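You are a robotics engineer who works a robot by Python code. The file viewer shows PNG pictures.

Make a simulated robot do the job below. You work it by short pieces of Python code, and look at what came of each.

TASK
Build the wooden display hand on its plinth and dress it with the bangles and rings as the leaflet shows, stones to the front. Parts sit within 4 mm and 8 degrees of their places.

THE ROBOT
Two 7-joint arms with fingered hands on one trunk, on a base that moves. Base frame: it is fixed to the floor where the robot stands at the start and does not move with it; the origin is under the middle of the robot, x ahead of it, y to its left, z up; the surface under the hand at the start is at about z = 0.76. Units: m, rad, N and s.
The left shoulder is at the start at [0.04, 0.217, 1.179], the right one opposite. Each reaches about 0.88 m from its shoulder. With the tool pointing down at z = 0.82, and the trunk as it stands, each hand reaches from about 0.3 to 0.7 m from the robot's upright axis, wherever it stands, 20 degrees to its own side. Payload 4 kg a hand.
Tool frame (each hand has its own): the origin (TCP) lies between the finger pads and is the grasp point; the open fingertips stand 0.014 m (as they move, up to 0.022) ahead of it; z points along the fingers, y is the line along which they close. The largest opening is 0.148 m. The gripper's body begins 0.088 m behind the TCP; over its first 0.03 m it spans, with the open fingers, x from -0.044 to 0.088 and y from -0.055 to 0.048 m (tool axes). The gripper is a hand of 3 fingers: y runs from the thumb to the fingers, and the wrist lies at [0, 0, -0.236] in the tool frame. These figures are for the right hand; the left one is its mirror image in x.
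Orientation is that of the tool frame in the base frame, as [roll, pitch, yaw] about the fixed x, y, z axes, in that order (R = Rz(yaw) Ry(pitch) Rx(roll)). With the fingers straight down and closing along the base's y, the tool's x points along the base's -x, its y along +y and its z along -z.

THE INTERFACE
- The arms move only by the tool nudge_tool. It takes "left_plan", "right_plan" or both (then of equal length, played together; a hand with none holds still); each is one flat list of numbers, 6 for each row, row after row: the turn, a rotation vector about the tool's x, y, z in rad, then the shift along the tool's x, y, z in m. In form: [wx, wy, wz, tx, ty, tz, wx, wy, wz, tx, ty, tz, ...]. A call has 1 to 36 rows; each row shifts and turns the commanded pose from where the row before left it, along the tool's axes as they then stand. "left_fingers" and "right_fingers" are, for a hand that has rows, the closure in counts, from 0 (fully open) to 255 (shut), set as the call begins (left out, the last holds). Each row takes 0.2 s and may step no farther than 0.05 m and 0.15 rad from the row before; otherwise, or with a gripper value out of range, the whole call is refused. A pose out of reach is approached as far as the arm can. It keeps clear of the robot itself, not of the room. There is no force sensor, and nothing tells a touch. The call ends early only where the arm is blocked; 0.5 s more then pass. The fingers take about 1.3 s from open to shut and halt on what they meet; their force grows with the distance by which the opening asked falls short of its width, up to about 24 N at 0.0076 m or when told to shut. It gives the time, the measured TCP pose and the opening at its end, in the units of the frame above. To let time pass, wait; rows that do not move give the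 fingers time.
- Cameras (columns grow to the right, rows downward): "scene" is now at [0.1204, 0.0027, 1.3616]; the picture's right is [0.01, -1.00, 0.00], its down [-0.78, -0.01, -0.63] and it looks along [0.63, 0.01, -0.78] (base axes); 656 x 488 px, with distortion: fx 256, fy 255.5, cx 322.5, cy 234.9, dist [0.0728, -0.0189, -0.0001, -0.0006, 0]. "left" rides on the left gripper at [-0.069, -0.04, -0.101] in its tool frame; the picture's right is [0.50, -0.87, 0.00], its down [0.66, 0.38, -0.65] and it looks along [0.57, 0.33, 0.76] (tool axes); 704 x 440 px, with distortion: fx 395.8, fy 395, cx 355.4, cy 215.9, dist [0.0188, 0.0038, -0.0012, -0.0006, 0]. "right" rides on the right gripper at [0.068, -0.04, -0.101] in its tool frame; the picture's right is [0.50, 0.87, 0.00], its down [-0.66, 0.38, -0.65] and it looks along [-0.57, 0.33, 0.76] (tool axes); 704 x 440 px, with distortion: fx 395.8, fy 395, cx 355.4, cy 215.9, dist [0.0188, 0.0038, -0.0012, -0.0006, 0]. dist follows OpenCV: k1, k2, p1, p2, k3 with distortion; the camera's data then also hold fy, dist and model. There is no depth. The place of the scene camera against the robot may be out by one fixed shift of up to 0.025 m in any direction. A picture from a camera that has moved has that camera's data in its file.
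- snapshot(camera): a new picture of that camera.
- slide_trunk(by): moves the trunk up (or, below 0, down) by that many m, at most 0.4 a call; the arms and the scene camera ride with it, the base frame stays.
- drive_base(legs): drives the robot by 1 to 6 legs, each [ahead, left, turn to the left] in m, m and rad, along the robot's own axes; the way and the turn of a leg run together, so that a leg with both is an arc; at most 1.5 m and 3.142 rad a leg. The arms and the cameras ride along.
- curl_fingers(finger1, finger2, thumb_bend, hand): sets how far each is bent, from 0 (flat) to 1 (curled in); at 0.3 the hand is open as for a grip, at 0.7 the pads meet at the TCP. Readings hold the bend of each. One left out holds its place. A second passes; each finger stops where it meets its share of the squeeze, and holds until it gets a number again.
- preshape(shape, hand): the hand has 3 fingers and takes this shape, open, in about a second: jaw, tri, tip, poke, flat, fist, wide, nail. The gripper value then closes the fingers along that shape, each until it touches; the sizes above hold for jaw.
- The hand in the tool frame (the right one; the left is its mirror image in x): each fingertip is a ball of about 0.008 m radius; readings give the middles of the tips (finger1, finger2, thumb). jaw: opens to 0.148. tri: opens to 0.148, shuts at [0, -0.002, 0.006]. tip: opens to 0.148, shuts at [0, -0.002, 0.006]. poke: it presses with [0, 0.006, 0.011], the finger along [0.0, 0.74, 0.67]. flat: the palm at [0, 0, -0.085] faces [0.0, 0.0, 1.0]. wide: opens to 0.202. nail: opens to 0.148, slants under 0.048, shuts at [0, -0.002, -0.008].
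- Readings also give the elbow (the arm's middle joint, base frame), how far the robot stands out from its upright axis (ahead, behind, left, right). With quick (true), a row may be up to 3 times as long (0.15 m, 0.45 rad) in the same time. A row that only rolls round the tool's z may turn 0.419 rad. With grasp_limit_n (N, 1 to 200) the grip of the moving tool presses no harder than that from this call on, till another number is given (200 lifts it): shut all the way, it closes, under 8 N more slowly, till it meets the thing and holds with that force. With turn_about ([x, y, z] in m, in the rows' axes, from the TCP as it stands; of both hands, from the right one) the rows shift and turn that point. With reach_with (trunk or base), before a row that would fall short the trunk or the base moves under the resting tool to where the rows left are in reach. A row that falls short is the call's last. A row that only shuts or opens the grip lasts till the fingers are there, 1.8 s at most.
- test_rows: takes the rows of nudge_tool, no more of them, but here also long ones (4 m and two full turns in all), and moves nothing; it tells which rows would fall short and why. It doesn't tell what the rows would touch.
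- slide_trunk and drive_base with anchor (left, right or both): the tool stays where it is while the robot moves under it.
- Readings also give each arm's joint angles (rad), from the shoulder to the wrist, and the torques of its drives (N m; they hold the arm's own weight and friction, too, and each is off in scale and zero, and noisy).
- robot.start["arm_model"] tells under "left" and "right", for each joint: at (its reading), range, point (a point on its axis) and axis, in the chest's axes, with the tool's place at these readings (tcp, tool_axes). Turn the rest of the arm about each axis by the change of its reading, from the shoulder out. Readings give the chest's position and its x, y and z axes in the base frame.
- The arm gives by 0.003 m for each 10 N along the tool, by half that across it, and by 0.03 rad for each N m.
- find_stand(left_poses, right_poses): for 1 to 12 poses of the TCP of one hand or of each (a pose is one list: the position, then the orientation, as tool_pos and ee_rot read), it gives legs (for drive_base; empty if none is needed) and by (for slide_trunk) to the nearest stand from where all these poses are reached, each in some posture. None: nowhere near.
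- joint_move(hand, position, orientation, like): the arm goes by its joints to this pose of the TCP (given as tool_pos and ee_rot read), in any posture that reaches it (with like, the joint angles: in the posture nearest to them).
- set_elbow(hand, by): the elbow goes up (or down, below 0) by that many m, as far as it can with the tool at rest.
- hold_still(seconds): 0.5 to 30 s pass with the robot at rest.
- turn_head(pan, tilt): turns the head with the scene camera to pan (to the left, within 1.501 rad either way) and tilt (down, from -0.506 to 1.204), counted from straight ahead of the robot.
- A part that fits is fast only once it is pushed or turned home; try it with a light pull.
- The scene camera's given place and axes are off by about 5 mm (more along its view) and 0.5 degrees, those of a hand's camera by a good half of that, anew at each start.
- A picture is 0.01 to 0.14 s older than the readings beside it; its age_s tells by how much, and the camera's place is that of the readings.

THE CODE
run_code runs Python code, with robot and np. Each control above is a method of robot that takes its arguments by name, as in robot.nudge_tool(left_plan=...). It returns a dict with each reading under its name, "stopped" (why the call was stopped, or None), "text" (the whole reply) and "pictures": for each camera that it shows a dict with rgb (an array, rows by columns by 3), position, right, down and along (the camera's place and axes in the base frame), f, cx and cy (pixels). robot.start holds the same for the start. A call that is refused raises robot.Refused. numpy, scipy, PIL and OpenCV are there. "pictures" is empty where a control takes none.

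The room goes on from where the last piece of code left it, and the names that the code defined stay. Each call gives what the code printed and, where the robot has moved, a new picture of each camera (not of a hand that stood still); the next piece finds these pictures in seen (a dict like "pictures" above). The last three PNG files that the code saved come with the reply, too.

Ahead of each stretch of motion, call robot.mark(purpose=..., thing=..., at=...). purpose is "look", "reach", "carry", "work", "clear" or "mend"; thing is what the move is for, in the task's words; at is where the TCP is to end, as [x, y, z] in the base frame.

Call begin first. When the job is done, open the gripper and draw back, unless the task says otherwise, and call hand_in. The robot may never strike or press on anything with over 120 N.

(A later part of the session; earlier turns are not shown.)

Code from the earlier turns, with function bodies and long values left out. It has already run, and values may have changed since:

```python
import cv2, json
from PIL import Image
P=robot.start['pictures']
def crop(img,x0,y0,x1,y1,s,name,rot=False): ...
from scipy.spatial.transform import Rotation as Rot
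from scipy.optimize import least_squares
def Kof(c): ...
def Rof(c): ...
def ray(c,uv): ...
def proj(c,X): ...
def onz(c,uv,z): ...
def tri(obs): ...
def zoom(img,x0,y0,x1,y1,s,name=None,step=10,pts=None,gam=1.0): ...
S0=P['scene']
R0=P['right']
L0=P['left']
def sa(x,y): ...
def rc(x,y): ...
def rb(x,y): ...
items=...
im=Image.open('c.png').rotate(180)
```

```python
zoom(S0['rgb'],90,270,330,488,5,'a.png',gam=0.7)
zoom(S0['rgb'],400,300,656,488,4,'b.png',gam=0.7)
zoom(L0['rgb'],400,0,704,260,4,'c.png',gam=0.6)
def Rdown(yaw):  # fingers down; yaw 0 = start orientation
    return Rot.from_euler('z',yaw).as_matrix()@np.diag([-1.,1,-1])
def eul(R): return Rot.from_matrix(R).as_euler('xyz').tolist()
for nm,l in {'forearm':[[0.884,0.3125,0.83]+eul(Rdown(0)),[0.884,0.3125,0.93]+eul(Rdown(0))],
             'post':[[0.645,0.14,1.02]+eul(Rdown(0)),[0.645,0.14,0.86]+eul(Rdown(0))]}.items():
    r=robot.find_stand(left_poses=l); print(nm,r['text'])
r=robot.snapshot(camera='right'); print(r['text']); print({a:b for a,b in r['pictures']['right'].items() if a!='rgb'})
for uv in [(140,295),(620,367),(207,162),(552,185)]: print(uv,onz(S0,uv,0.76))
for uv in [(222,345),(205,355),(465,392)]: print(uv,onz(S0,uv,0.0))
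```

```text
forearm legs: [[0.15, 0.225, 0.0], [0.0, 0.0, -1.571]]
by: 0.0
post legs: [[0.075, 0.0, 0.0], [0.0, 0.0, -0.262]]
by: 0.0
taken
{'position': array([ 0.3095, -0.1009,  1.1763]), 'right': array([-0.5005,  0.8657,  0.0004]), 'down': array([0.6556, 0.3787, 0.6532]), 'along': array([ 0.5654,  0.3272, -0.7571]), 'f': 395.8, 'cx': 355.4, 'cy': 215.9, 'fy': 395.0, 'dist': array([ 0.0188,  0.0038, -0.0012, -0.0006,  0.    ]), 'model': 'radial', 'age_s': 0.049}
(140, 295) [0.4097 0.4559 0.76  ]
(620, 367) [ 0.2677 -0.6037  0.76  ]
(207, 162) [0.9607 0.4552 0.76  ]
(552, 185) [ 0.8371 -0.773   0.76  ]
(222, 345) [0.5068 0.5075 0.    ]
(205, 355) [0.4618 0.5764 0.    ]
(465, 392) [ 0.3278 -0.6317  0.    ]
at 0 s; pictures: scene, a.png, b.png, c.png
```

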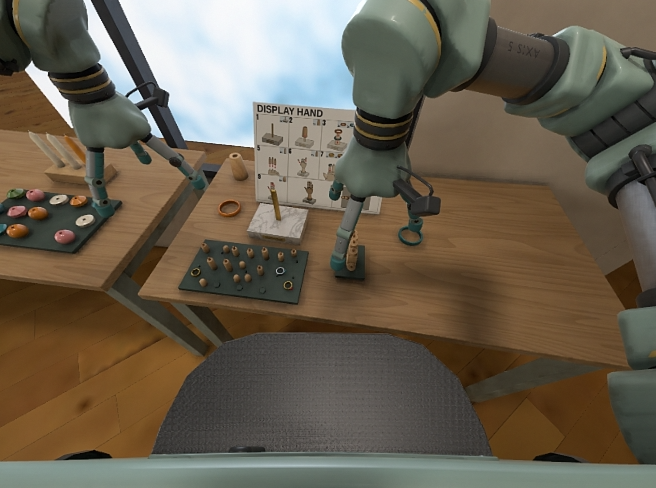

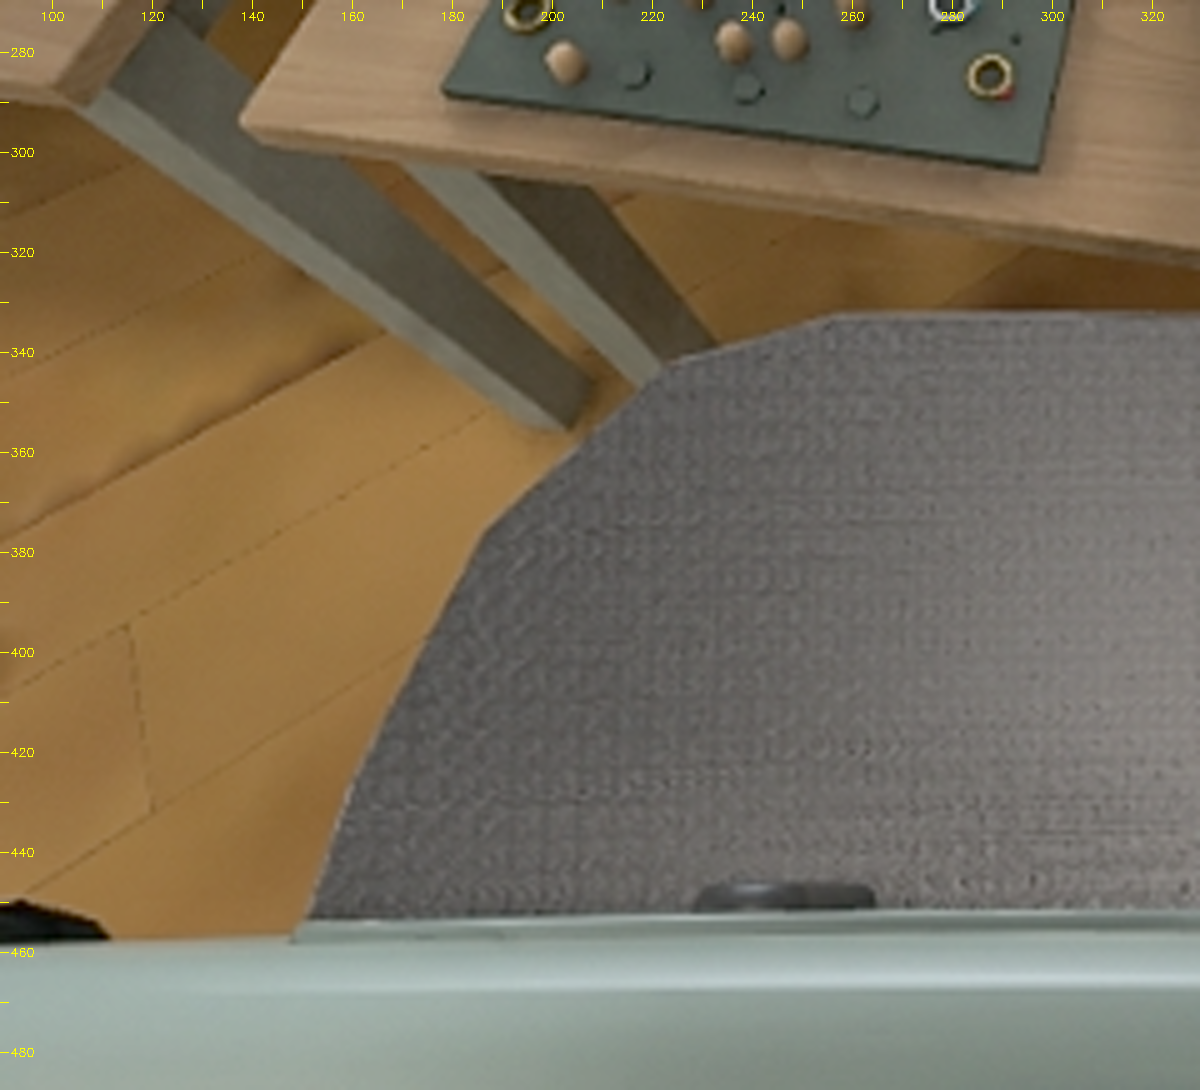

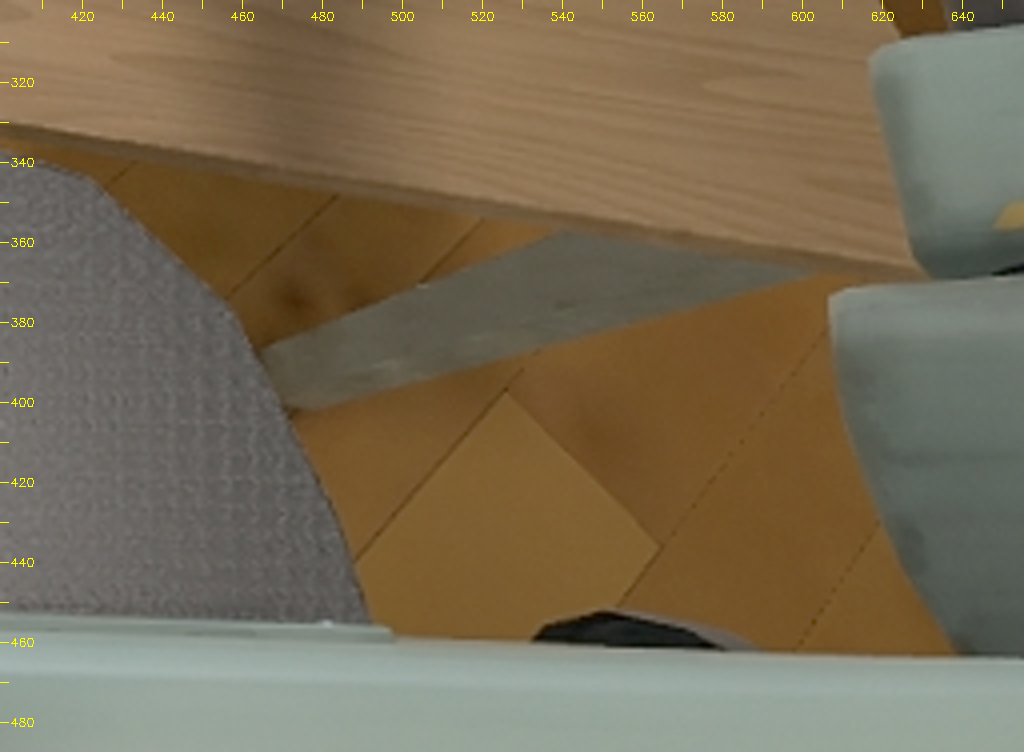

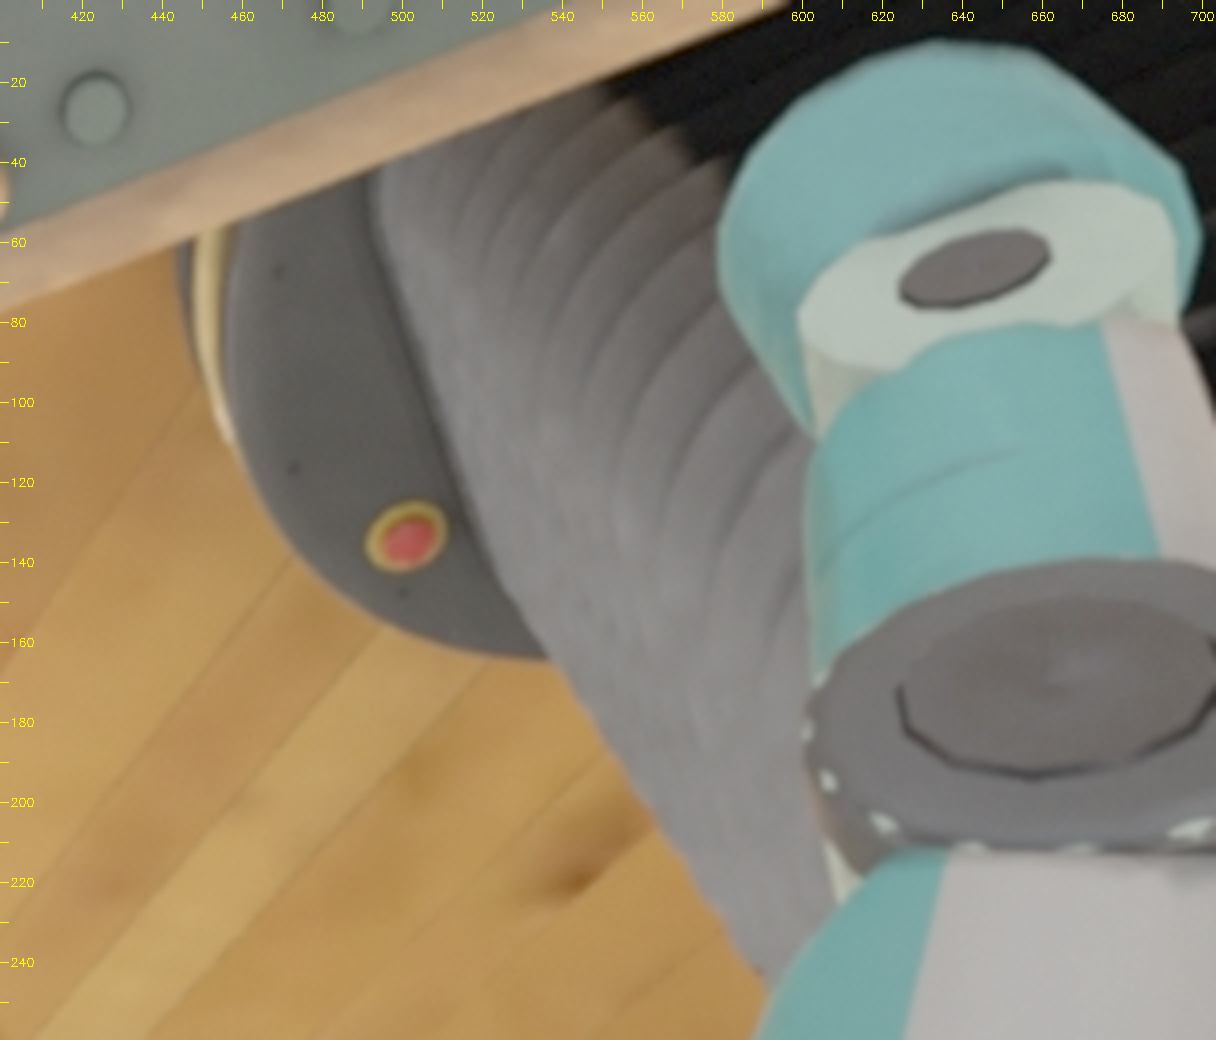

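```python
AM=robot.start['arm_model']
def fk(h,q,full=False):
    m=AM[h]; R=np.eye(3); t=np.zeros(3); pts=[];axs=[]
    for i in range(7):
        p=np.array(m['point'][i]);a=np.array(m['axis'][i]);a=a/np.linalg.norm(a)
        pts.append(R@p+t);axs.append(R@a)
        Ri=Rot.from_rotvec(a*(q[i]-m['at'][i])).as_matrix()
        t=t+R@(p-Ri@p); R=R@Ri
    T=np.array(m['tool_axes']).T
    u,s,vt=np.linalg.svd(T);T=u@vt
    P_=R@np.array(m['tcp'])+t
    return (P_,R@T,np.array(pts),np.array(axs)) if full else (P_,R@T)
def ik(h,p,R,stand,q0=None,cz=1.178):
    Rb=Rot.from_euler('z',stand[2]).as_matrix(); c=np.array([stand[0],stand[1],cz])+Rb@np.array([0.0087,0.0027,0])
    pl=Rb.T@(np.array(p)-c); Rl=Rb.T@R
    rg=np.array(AM[h]['range']); q0=np.array(AM[h]['at']) if q0 is None else np.array(q0)
    q0=np.clip(q0,rg[:,0]+.06,rg[:,1]-.06)
    def f(q):
        P_,R_=fk(h,q); return np.r_[P_-pl,0.3*Rot.from_matrix(R_@Rl.T).as_rotvec(),0.001*(q-q0)[:6]]
    s=least_squares(f,q0,bounds=(rg[:,0]+.05,rg[:,1]-.05),max_nfev=60)
    return s.x,np.linalg.norm(s.fun[:6])
def Rtilt(yaw,tilt,az):
    # fingers lean by tilt toward azimuth az
    return Rot.from_rotvec(tilt*np.array([np.sin(az),-np.cos(az),0])).as_matrix()@Rdown(yaw)
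D=np.radians
for tl in (0,10,20,30,40):
    R=Rtilt(D(90),D(tl),0)
    r=robot.find_stand(left_poses=[[0.884,0.3125,0.83]+eul(R),[0.884,0.3125,0.88]+eul(R)]); print(tl,r['text'].replace('\n',' '))
for x in (0.66,0.70,0.74,0.78,0.82):
    r=robot.find_stand(left_poses=[[x,0.2,0.9]+eul(Rdown(D(90)))],right_poses=[[x-0.04,-0.1,0.9]+eul(Rdown(D(90)))]); print(x,r['text'].replace('\n',' '))
for st in [(0.08,0.1,D(-8)),(0.1,0.12,D(-15)),(0.1,0.12,D(-25)),(0.1,0.15,D(-35))]:
    print(st)
    for tl in (0,10,20,30):
        q,e=ik('left',[0.884,0.3125,0.84],Rtilt(D(90),D(tl),0),st); print('  fore',tl,round(e,4),q)
```

```text
0 legs: [[0.15, 0.225, 0.0], [0.0, 0.0, -1.571]] by: -0.1
10 legs: [[0.15, 0.225, 0.0], [0.0, 0.0, -1.571]] by: 0.0
20 legs: [[0.225, 0.15, 0.0], [0.0, 0.0, -0.262]] by: -0.3
30 legs: [[0.225, 0.15, 0.0], [0.0, 0.0, -0.262]] by: -0.3
40 legs: [[0.225, 0.15, 0.0]] by: -0.3
0.66 legs: [[0.15, 0.225, 0.0], [0.0, 0.0, -0.262]] by: 0.0
0.7 legs: [[0.225, 0.15, 0.0]] by: -0.3
0.74 legs: [[0.225, 0.15, 0.0]] by: -0.3
0.78 legs: [[0.225, 0.15, 0.0]] by: -0.3
0.82 legs: None by: None
(0.08, 0.1, np.float64(-0.13962634015954636))
  fore 0 0.0731 [ 1.4013  0.2229 -1.4233  0.1903 -2.174   1.5327 -0.3407]
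  fore 10 0.0421 [ 1.3868  0.2227 -1.4087  0.1904 -2.1432  1.3796 -0.2789]
  fore 20 0.0122 [ 1.3637  0.2221 -1.3636  0.1912 -2.1465  1.22   -0.2169]
  fore 30 0.0 [ 1.2923  0.426  -1.3809  0.6727 -2.3127  1.1037  0.1698]
(0.1, 0.12, np.float64(-0.2617993877991494))
  fore 0 0.0376 [ 1.3968  0.3305 -1.4588  0.1905 -2.1441  1.6104 -0.3593]
  fore 10 0.0062 [ 1.3812  0.3297 -1.4134  0.1923 -2.1432  1.4613 -0.2953]
  fore 20 0.0 [ 1.3092  0.5874 -1.4026  0.8026 -2.2879  1.3353  0.1435]
  fore 30 0.0 [ 1.2636  0.7041 -1.437   1.0838 -2.4285  1.1783  0.4508]
(0.1, 0.12, np.float64(-0.4363323129985824))
  fore 0 0.0118 [ 1.3811  0.5327 -1.4818  0.1912 -2.0996  1.6645 -0.4125]
  fore 10 0.0 [ 1.3161  0.7716 -1.4094  0.7522 -2.1944  1.5107 -0.0141]
  fore 20 0.0 [ 1.2693  0.9096 -1.4279  1.0811 -2.2758  1.3235  0.2997]
  fore 30 0.0 [ 1.2445  0.9968 -1.491   1.2953 -2.4188  1.1487  0.6004]
(0.1, 0.15, np.float64(-0.6108652381980153))
  fore 0 0.0 [ 1.321   0.8769 -1.437   0.6103 -2.1284  1.6929 -0.1774]
  fore 10 0.0 [ 1.28    1.0494 -1.4501  1.0187 -2.1498  1.4738  0.1757]
  fore 20 0.0 [ 1.2676  1.1525 -1.5132  1.272  -2.2387  1.2709  0.4749]
  fore 30 0.0 [ 1.2722  1.22   -1.6072  1.4556 -2.4227  1.1093  0.7855]
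at 0 s; pictures: scene
```

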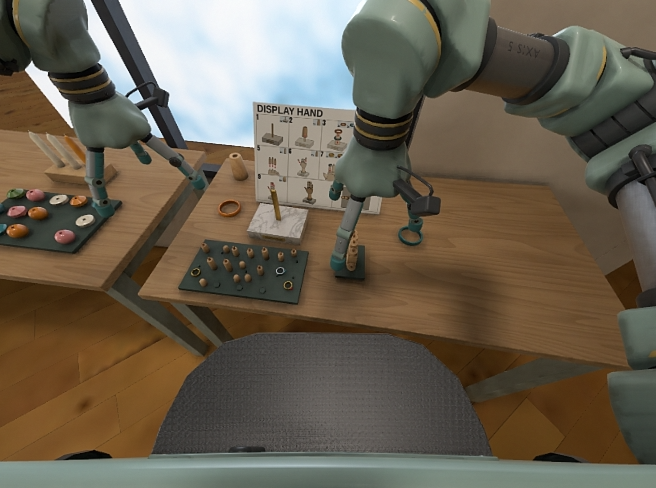

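```python
TZ=0.767
BL=onz(S0,(255.8,201.7),TZ); BR=onz(S0,sa(880,494),TZ)
print(BL,BR,np.linalg.norm(BL-BR), np.degrees(np.arctan2(*(BL-BR)[:2])))
v=(BL-BR)/np.linalg.norm(BL-BR); u=np.array([v[1],-v[0],0])
d=ray(S0,(252.7,101.5)); t=((BL-S0['position'])@v)/(d@v); TL=S0['position']+t*d
print('TL',TL,(TL-BL)@u,(TL-BL)[2])
for lean in (0,5,10,15,20):
    n=u*np.cos(D(lean))-np.array([0,0,1])*np.sin(D(lean))
    def onp(c,uv,p0=BL):
        d=ray(c,uv);return c['position']+d*((p0-c['position'])@n)/(d@n)
    a=onp(S0,(252.7,101.5));b=onp(S0,(347,109))
    BRr=onz(R0,rb(1015,1040),TZ); e=onp(R0,rb(1185,790),BRr)
    print(lean,a,(a-BL)@v,b,(e-BRr)@v)
for uv in [(265,127),(400,78),(590,1)]: print('edge',onz(L0,uv,TZ))
for uv in [(138,294),(320,320),(620,365)]: print('edge S',onz(S0,uv,TZ))
# palm
for k,a,b in [('thumb',(351,266.5),(303.5,80.5)),('idx',(352.8,249),(285.5,124.5)),('mid',(353.5,240.7),(271.7,146)),('ring',(353.7,234.7),(260.8,161))]:
    print(k,*tri([(S0,a),(R0,b)]))
for uv in [(274,37),(341,83),(289.5,156.5),(227,120.5)]: print('stand',onz(R0,uv,0.777))
```

```text
[0.74  0.231 0.767] [ 0.6934 -0.1732  0.767 ] 0.40687265563491903 6.571731213831015
TL [0.8924 0.2135 1.0167] 0.15340142244751132 0.24972820844953236
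0 [0.7329 0.1699 1.088 ] -0.06149045179038791 [ 0.7082 -0.0451  1.0857] 0.0006197847945051163
5 [0.761  0.1776 1.0754] -0.05067412748048066 [ 0.7349 -0.0473  1.0731] -0.00023306021678915102
10 [0.7873 0.1848 1.0637] -0.04052209222759115 [ 0.7599 -0.0493  1.0614] -0.0009967851831898546
15 [0.8124 0.1916 1.0524] -0.030832146681129165 [ 0.7838 -0.0512  1.0501] -0.0016947427178205857
20 [0.8368 0.1983 1.0416] -0.021433839278773705 [ 0.807  -0.0531  1.0393] -0.0023445417866630493
edge [0.4196 0.4712 0.767 ]
edge [0.3948 0.3179 0.767 ]
edge [0.3719 0.1415 0.767 ]
edge S [0.409  0.4565 0.767 ]
edge S [0.3447 0.0108 0.767 ]
edge S [ 0.2697 -0.5992  0.767 ]
thumb [ 0.4651 -0.0671  0.8065] [[0.7, 0.8], [0.8, 2.7]]
idx [ 0.4936 -0.0686  0.8447] [[0.1, 0.2], [0.1, 0.8]]
mid [ 0.5198 -0.0715  0.8457] [[-0.0, -0.0], [-0.0, -0.1]]
ring [ 0.5445 -0.074   0.84  ] [[-0.1, -0.2], [0.0, -0.5]]
stand [ 0.4511 -0.1085  0.777 ]
stand [ 0.4583 -0.0318  0.777 ]
stand [ 0.5664 -0.0419  0.777 ]
stand [ 0.5582 -0.1199  0.777 ]
at 0 s; pictures: none, as the robot has not moved
```

```python
ls=[((420,60),(232,622)),((760,10),(548,508)),((995,295),(835,615)),((1150,765),(1003,1005))]
N=np.array([np.cross(ray(R0,rb(*a)),ray(R0,rb(*b))) for a,b in ls]);N/=np.linalg.norm(N,axis=1)[:,None]
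w=np.linalg.svd(N)[2][-1]; w*=np.sign(w[2]); print('up dir',w,np.degrees(np.arccos(w[2])))
from scipy.interpolate import PchipInterpolator, CubicSpline
from scipy.spatial.transform import Slerp
last=robot.start
LOG=[]
def meas(h,r=None):
    r=r or last
    return np.array(r[h+'_tool_pos'],float),Rot.from_euler('xyz',r[h+'_ee_rot']).as_matrix()
CMD={h:meas(h) for h in ('left','right')}
def path(h,wps,vmax=0.04,wmax=0.13,n=None,blend=0.04):
    """wps: list of (pos,R); corners are rounded; returns list of poses (eased)"""
    p0,R0_=CMD[h]
    ps=[p0]+[np.array(w[0],float) for w in wps]; Rs=[R0_]+[w[1] for w in wps]
    seg=[max(np.linalg.norm(ps[i+1]-ps[i])/vmax,Rot.from_matrix(Rs[i].T@Rs[i+1]).magnitude()/wmax,1e-3) for i in range(len(ps)-1)]
    T=np.r_[0,np.cumsum(seg)]
    M=600; tt=np.linspace(0,T[-1],M)
    PP=np.array([np.interp(tt,T,np.array(ps)[:,k]) for k in range(3)]).T
    for i in range(1,len(ps)-1):
        l0=np.linalg.norm(ps[i]-ps[i-1]);l1=np.linalg.norm(ps[i+1]-ps[i])
        if l0<1e-5 or l1<1e-5: continue
        b=wps[i-1][2] if len(wps[i-1])>2 else blend
        f0=min(b/l0,0.5);f1=min(b/l1,0.5)
        ta=T[i]-f0*seg[i-1];tb=T[i]+f1*seg[i]
        A=ps[i]+(ps[i-1]-ps[i])*f0;B=ps[i]+(ps[i+1]-ps[i])*f1
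        m=(tt>ta)&(tt<tb); s=((tt[m]-ta)/(tb-ta))[:,None]
        PP[m]=(1-s)**2*A+2*s*(1-s)*ps[i]+s*s*B
    sl=Slerp(T,Rot.from_matrix(np.array(Rs)))
    if n is None: n=int(np.ceil(T[-1]))+(2 if T[-1]>1.5 else 1)
    wgt=np.ones(n)
    if n>=5: wgt[0]=wgt[-1]=0.35; wgt[1]=wgt[-2]=0.75
    elif n>=3: wgt[0]=wgt[-1]=0.6
    s=np.clip(np.cumsum(wgt)/wgt.sum()*T[-1],0,T[-1])
    return [(np.array([np.interp(x,tt,PP[:,k]) for k in range(3)]),sl([x]).as_matrix()[0]) for x in s]
def rows(h,poses):
    p,R=CMD[h];o=[]
    for p2,R2 in poses:
        o+=list(Rot.from_matrix(R.T@R2).as_rotvec())+list(R.T@(p2-p));p,R=p2,R2
    return [float(x) for x in o]
def show(r,hs=('left','right')):
    for h in hs:
        p,R=meas(h,r);print(h,p,'err mm',np.round((p-CMD[h][0])*1e3,1),'deg',np.round(np.degrees(Rot.from_matrix(R@CMD[h][1].T).as_rotvec()),2),'w',r[h+'_width'],'q',r[h+'_joint angles'])
    print('t',r['time_s'],'stopped',r['stopped'],'chest',r['chest position'])
def go(left=None,right=None,lf=None,rf=None,vmax=0.04,wmax=0.13,test=False,n=None,quiet=False,**kw):
    global last
    W={h:w for h,w in (('left',left),('right',right)) if w is not None}
    if n is None: n=max(len(path(h,w,vmax,wmax)) for h,w in W.items())
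    PS={h:path(h,w,vmax,wmax,n) for h,w in W.items()}
    a={h+'_plan':rows(h,PS[h]) for h in W}
    if test:
        print(n,robot.test_rows(**a)['text']);return
    if lf is not None:a['left_fingers']=int(lf)
    if rf is not None:a['right_fingers']=int(rf)
    r=robot.nudge_tool(**a,**kw); last=r
    for h in W: CMD[h]=PS[h][-1]
    LOG.append(r)
    if not quiet or r['stopped']: show(r,W.keys())
    if r['stopped'] or 'short' in r['text']: print(r['text'])
    return r
st=(0.11,0.15,D(-33))
for z in (0.84,0.92,1.0):
    print(z,ik('left',[0.878,0.311,z],Rdown(D(165)),st,q0=[1.3,0.9,-1.44,0.7,-2.13,1.69,1.2]))
```

```text
up dir [ 0.4991 -0.0623  0.8643] 30.199690663380796
0.84 (array([ 1.3191,  0.8899, -1.4446,  0.747 , -2.1414,  1.694 ,  1.2215]), np.float64(6.038234046255217e-07))
0.92 (array([ 1.4924,  0.9374, -1.5057,  0.8347, -2.2043,  1.8757,  1.1829]), np.float64(1.9168562922137052e-06))
1.0 (array([ 1.6819,  0.9265, -1.587 ,  0.813 , -2.2671,  2.0614,  1.0756]), np.float64(2.8156576642033965e-06))
at 0 s; pictures: none, as the robot has not moved
```

```python
th=D(-33); V=np.array([[np.sin(th),-(1-np.cos(th))],[1-np.cos(th),np.sin(th)]])/th
al=np.linalg.solve(V,[0.11,0.15]); print(al)
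robot.mark(purpose='reach',thing='forearm of the display hand',at=[0.878,0.311,0.84])
r=robot.drive_base(legs=[[float(al[0]),float(al[1]),float(th)]]); last=r
print(r['text'])
CMD={h:meas(h) for h in ('left','right')}
```

```text
[0.0637 0.1775]
time_s: 2.1
left_tool_pos: [0.6871, 0.1461, 1.0656]
left_ee_rot: [3.141, -0.001, 2.561]
left_width: 0.1479
left_shape: jaw
left_bend: [0.3, 0.3, 0.3]
left_fingertips: [[-0.0714, 0.0409, 0.0061], [0.0716, 0.0402, 0.007], [-0.0002, -0.082, 0.0057]]
left_joint angles: [1.813, 0.934, -1.522, 1.73, -2.187, 2.234, -1.55]
left_joint torques: [15.1, 0.77, 3.59, -1.52, 0.11, 0.08, -0.17]
left_elbow: [0.6097, 0.4099, 1.2413]
right_tool_pos: [0.3898, -0.1095, 1.0749]
right_ee_rot: [3.141, -0.001, 2.561]
right_width: 0.1478
right_shape: jaw
right_bend: [0.3, 0.3, 0.3]
right_fingertips: [[0.0712, 0.0408, 0.0057], [-0.0707, 0.0407, 0.0063], [0.0004, -0.0824, 0.0066]]
right_joint angles: [1.717, 0.398, -1.279, 2.058, -2.108, 2.276, 2.461]
right_joint torques: [16.61, -0.02, 5.57, -2.67, -0.02, 0.13, -0.1]
right_elbow: [0.2459, -0.3393, 1.2414]
trunk travel left (down, up): [-0.35, 0.156]
robot x, y, heading: [0.1084, 0.1492, -0.579]
stands out: [0.579, 0.276, 0.561, 0.398]
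chest position: [0.1123, 0.1457, 1.1781]
chest axes: [[0.8362, -0.5484, -0.0038], [0.5484, 0.8362, 0.0001], [0.0031, -0.0021, 1.0]]
head pan, tilt: [0.012, 0.887]
at 2 s; pictures: scene, right, left
```

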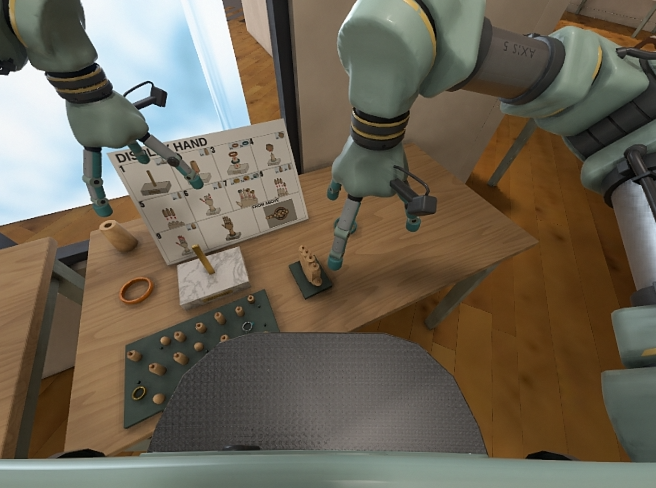

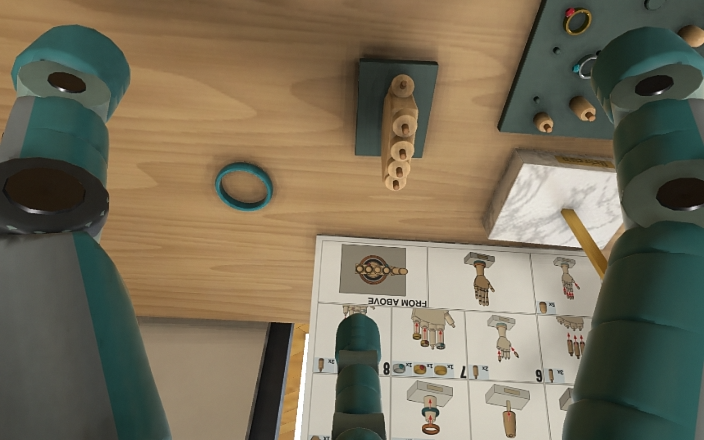

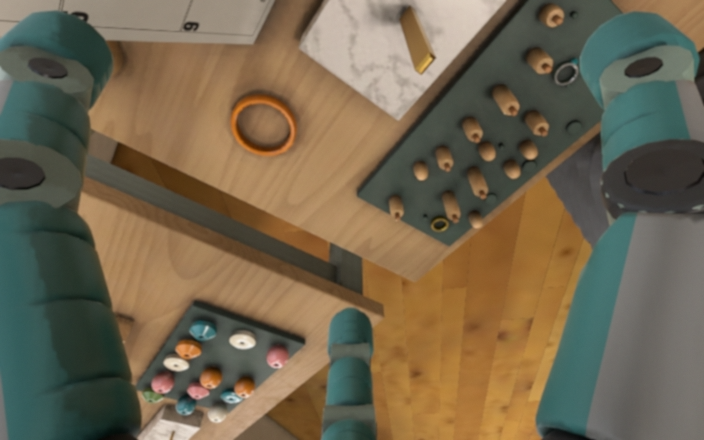

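```python
S1,R1,L1=seen['scene'],seen['right'],seen['left']
for k,v in seen.items(): print(k,{a:b for a,b in v.items() if a in('position','right','down','along')})
crop(R1['rgb'],300,230,610,440,4,'a.png',True)
zoom(S1['rgb'],90,110,320,320,5,'b.png')
zoom(L1['rgb'],340,0,620,260,4,'c.png')
```

```text
scene {'position': array([0.209 , 0.0838, 1.3617]), 'right': array([-0.5377, -0.8431, -0.0001]), 'down': array([-0.6552,  0.4179, -0.6293]), 'along': array([ 0.5307, -0.3383, -0.7771])}
right {'position': array([ 0.3091, -0.1068,  1.1768]), 'right': array([0.0569, 0.9984, 0.0008]), 'down': array([ 0.7571, -0.0437,  0.6518]), 'along': array([ 0.6508, -0.0364, -0.7584])}
left {'position': array([0.7226, 0.075 , 1.165 ]), 'right': array([-0.8931, -0.4499,  0.    ]), 'down': array([-0.3401,  0.6751,  0.6546]), 'along': array([-0.2945,  0.5847, -0.756 ])}
at 2 s; pictures: a.png, b.png, c.png
```

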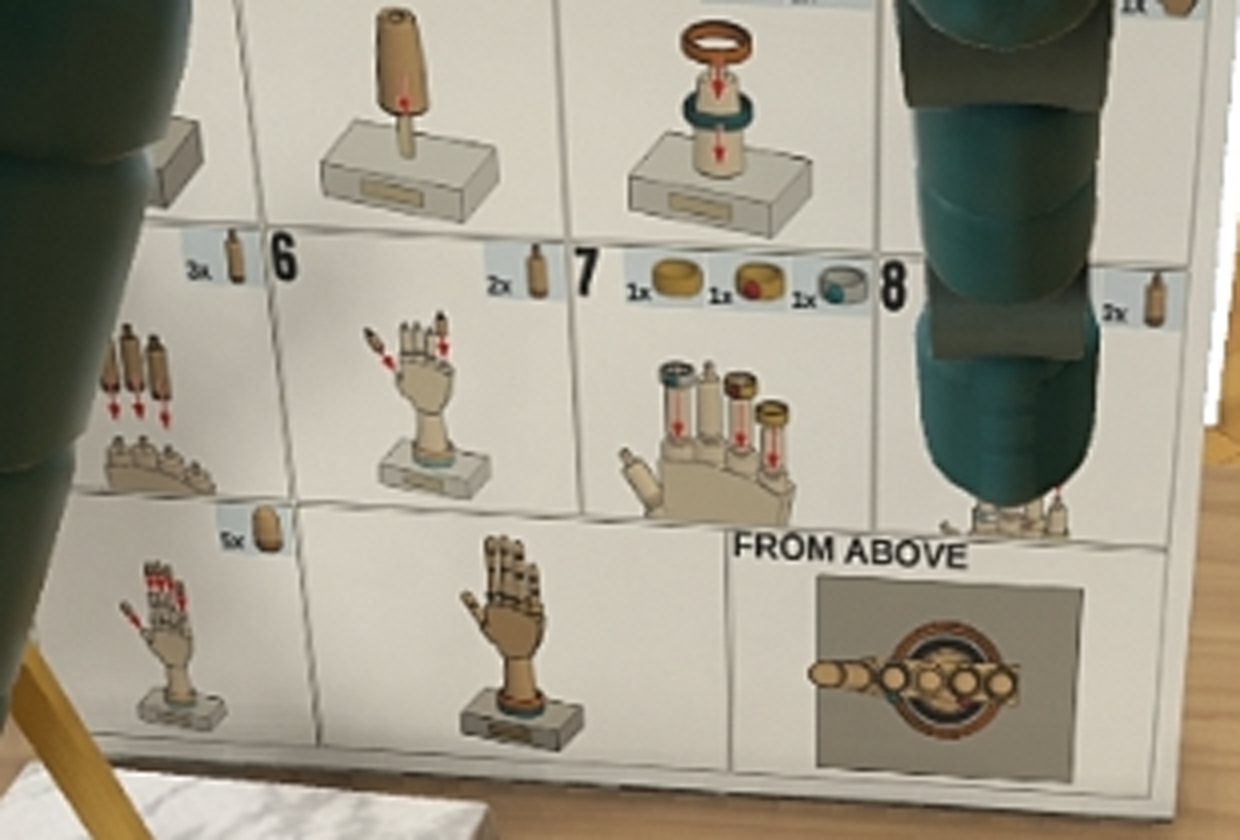

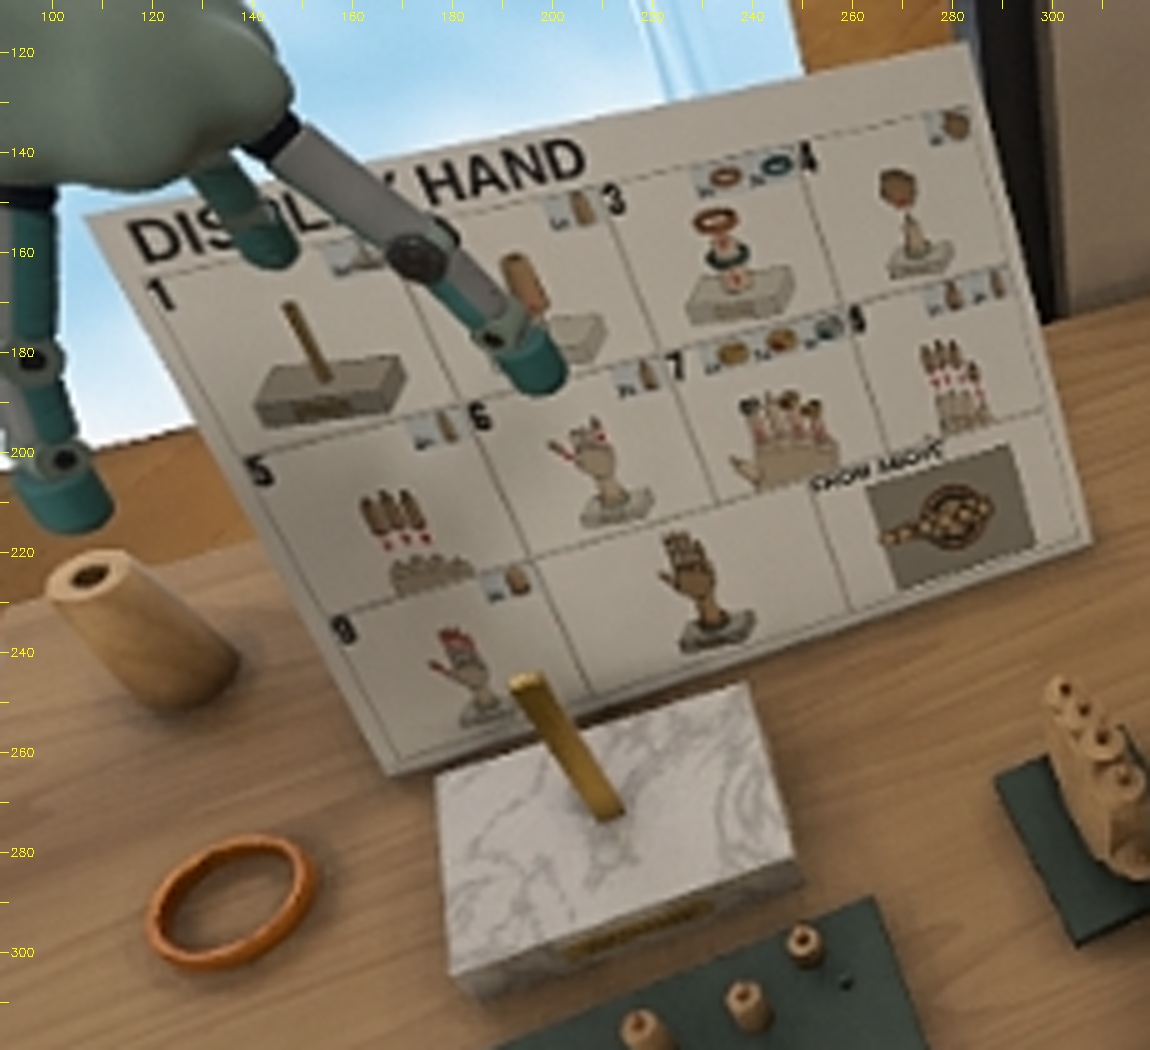

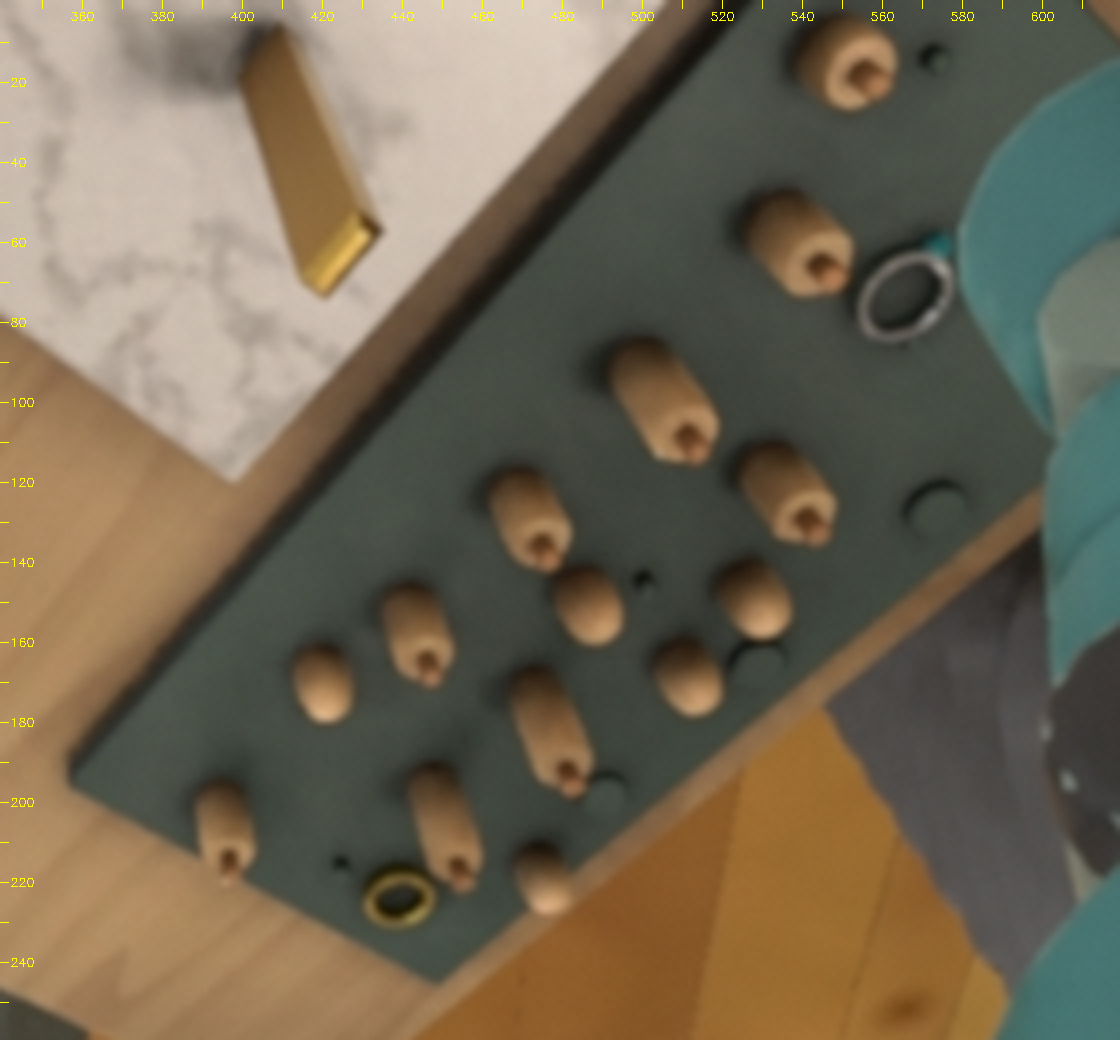

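```python
zoom(R0['rgb'],380,90,620,290,5,'a.png')
zoom(R1['rgb'],345,45,455,200,7,'b.png')
zoom(R1['rgb'],470,0,640,270,4,'c.png')
```

```text
at 2 s; pictures: a.png, b.png, c.png
```

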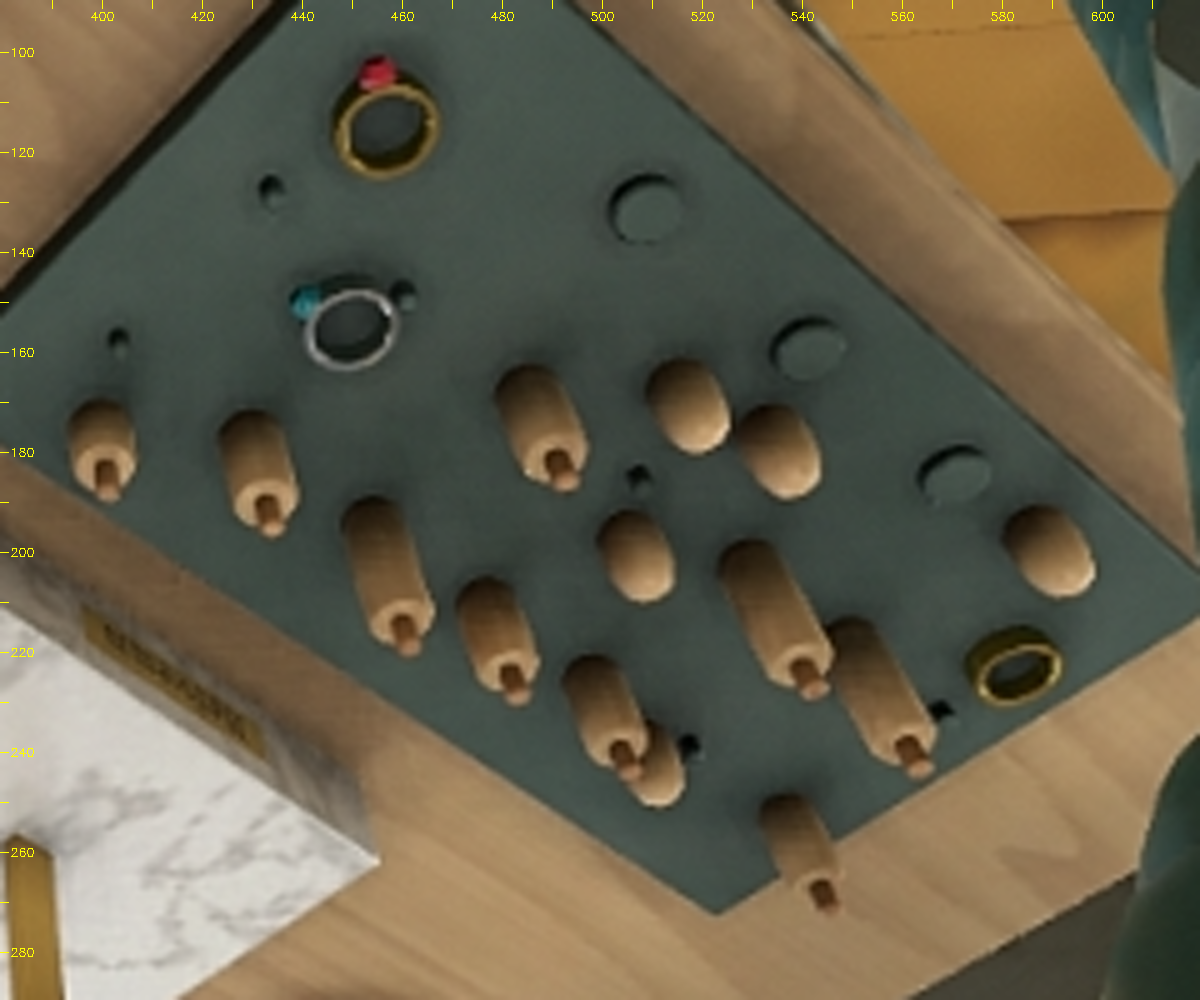

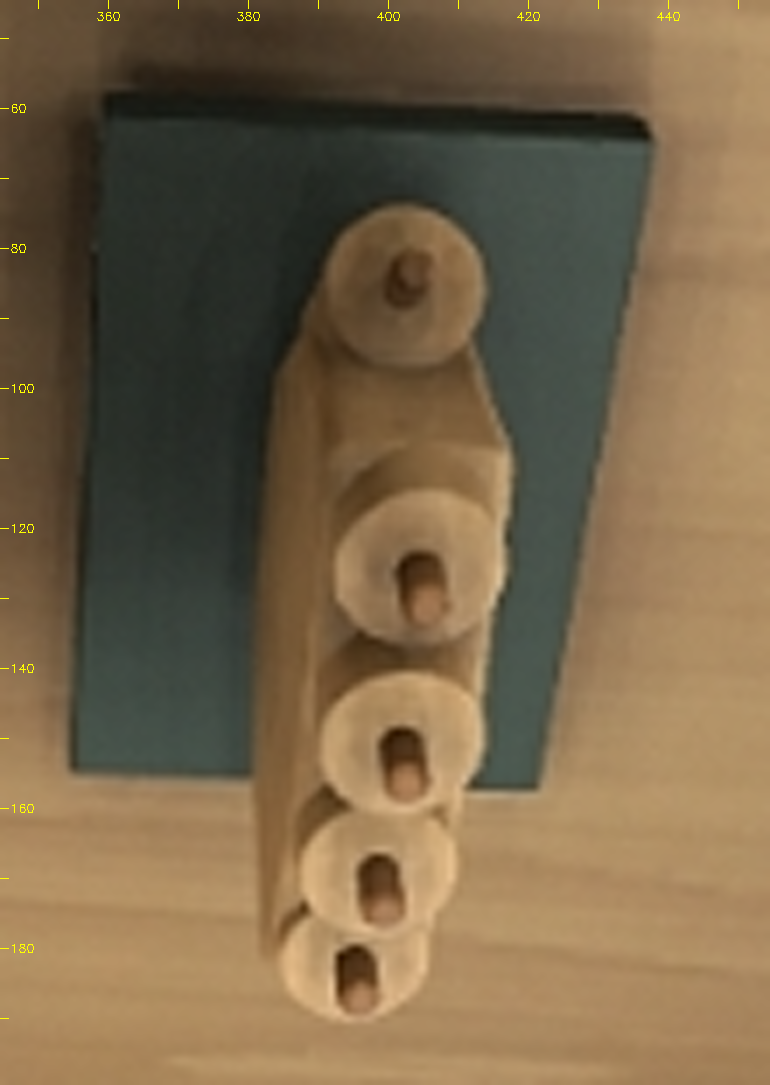

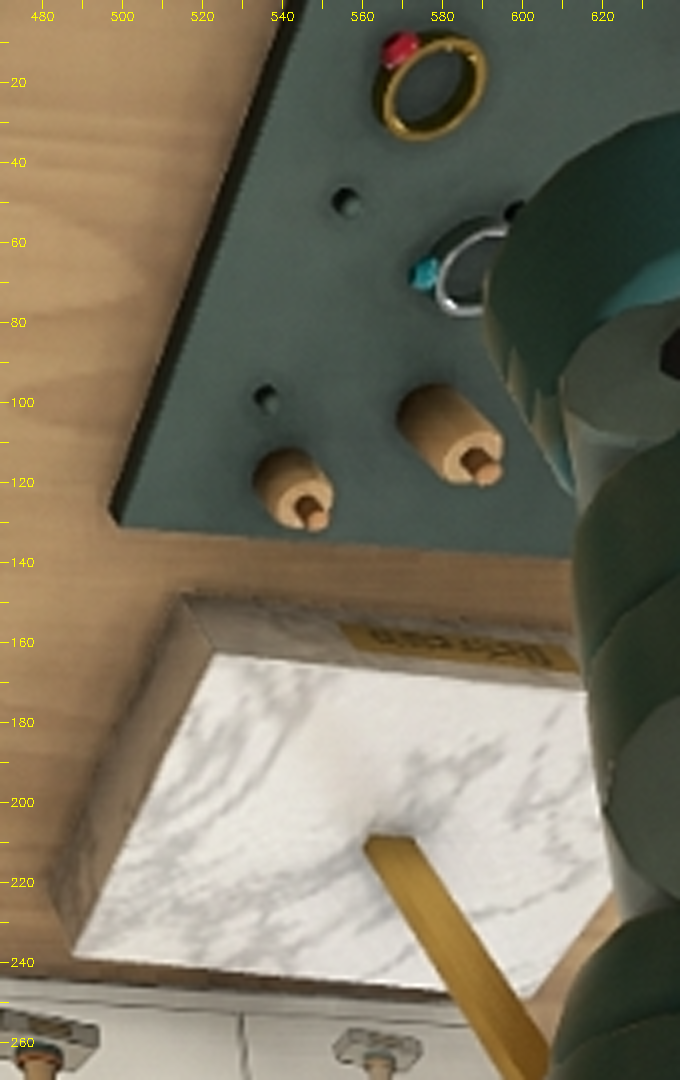

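```python
def Z(x0,y0,s): return lambda x,y:(x0+(x+.5)/s-.5,y0+(y+.5)/s-.5)
a0=Z(380,90,5); l1=Z(340,0,4); r1=Z(470,0,4); s1=Z(90,110,5); p0=Z(350,230,6)
OB={ # name: list of (view,uv)
'S':[(R0,a0(108,491)),(L1,l1(879,82)),(R1,r1(317,521))],
'M1':[(R0,a0(272,526)),(L1,l1(834,277)),(R1,r1(488,475))],
'L1':[(R0,a0(409,647)),(L1,l1(698,453))],
'M2':[(R0,a0(518,697)),(L1,l1(548,562))],
'M3':[(R0,a0(630,773)),(L1,l1(432,679))],
'M4':[(R0,a0(829,907)),(L1,l1(228,876))],
'M5':[(R0,a0(567,481)),(L1,l1(818,535))],
'L2':[(R0,a0(817,690)),(L1,l1(574,789))],
'L3':[(R0,a0(920,768)),(L1,l1(464,883))],
'trayFL':[(R0,a0(717,914)),(L1,l1(69,779))],
'trayNL':[(R0,rc(72,474)),(L1,l1(441,984)),(L0,(338.3,82.7))],
'plNL':[(R0,a0(380,862)),(L1,l1(234,484))],
'post':[(R0,p0(248,620)),(L1,l1(341,258))],
'gold':[(R0,a0(1018,676)),(L1,l1(399,900)),(L0,(345.6,30.2))],
'silver':[(R0,a0(350,329)),(L1,l1(906,296))],
'fore':[(R0,p0(251,1004)),(S1,s1(89,576)),(S0,Z(215,95,9)(179,546))],
'orange':[(R0,p0(582,472)),(L1,(264,125)),(S1,s1(232,903))],
}
for k,o in OB.items(): print(k,*tri(o))
```

```text
S [0.5246 0.0847 0.8012] [[-1.0, -0.5], [-0.6, 2.0], [-0.2, 0.4]]
M1 [0.5085 0.1184 0.811 ] [[-1.1, -0.4], [-0.5, 2.0], [-0.3, 0.2]]
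L1 [0.5143 0.161  0.8238] [[-1.1, -0.4], [-0.3, 1.5]]
M2 [0.5205 0.2039 0.8121] [[-1.2, -0.5], [-0.2, 1.5]]
M3 [0.526  0.2462 0.8127] [[-1.3, -0.6], [-0.1, 1.6]]
M4 [0.5381 0.3322 0.8112] [[-1.0, -0.6], [-0.1, 1.3]]
M5 [0.4645 0.1682 0.8112] [[-1.4, -0.5], [-0.3, 1.7]]
L2 [0.476  0.2535 0.824 ] [[-1.6, -0.8], [-0.1, 1.8]]
L3 [0.482  0.2955 0.8239] [[-1.7, -0.9], [-0.1, 1.8]]
trayFL [0.5822 0.35   0.7716] [[-2.0, -1.1], [-0.1, 2.5]]
trayNL [0.4258 0.3711 0.7738] [[0.2, -1.2], [-0.6, 2.0], [0.8, -2.4]]
plNL [0.5972 0.2272 0.7962] [[-0.9, -0.4], [-0.1, 1.3]]
post [0.642  0.1381 0.914 ] [[-1.1, -0.4], [-0.3, 2.3]]
gold [0.4655 0.3396 0.7804] [[-1.1, -1.2], [0.0, 2.1], [-0.1, -1.5]]
silver [0.4703 0.1177 0.7792] [[-1.2, -0.3], [-0.4, 1.6]]
fore [0.8797 0.3059 0.8521] [[1.7, -2.4], [-0.7, -0.1], [0.8, -1.2]]
orange [0.7161 0.3102 0.7675] [[-1.7, -1.3], [1.1, 1.5], [-1.3, -0.2]]
at 2 s; pictures: none, as the robot has not moved
```

```python
print(onz(L1,(253,43),0.764))
W=[([0.735,0.26,1.066],Rdown(D(50))),([0.80,0.33,1.03],Rdown(D(120))),([0.878,0.310,0.945],Rdown(D(165)))]
go(left=W,test=True)
robot.mark(purpose='reach',thing='forearm of the display hand',at=[0.880,0.306,0.835])
r=go(left=W,lf=130)
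print(r['left_fingertips'],r['left_bend'],r['pictures'].keys())
```

```text
[0.7545 0.2318 0.764 ]
29 every row is in reach
left fingertips at the last pose, as now bent (base frame): [[0.798, 0.289, 0.939], [0.935, 0.252, 0.939], [0.898, 0.389, 0.939]]
left [0.8795 0.3123 0.9427] err mm [ 1.5  2.3 -2.3] deg [-0.02  0.06 -0.13] w 0.0725 q [1.374, 0.922, -1.119, 0.831, -2.578, 2.101, 1.035]
t 8.5 stopped None chest [0.1144, 0.1466, 1.1883]
[[-0.0383, 0.0216, 0.0061], [0.0382, 0.0221, 0.0058], [-0.0004, -0.045, 0.0051]] [0.5, 0.5, 0.5] dict_keys([])
at 9 s; pictures: scene, left
```

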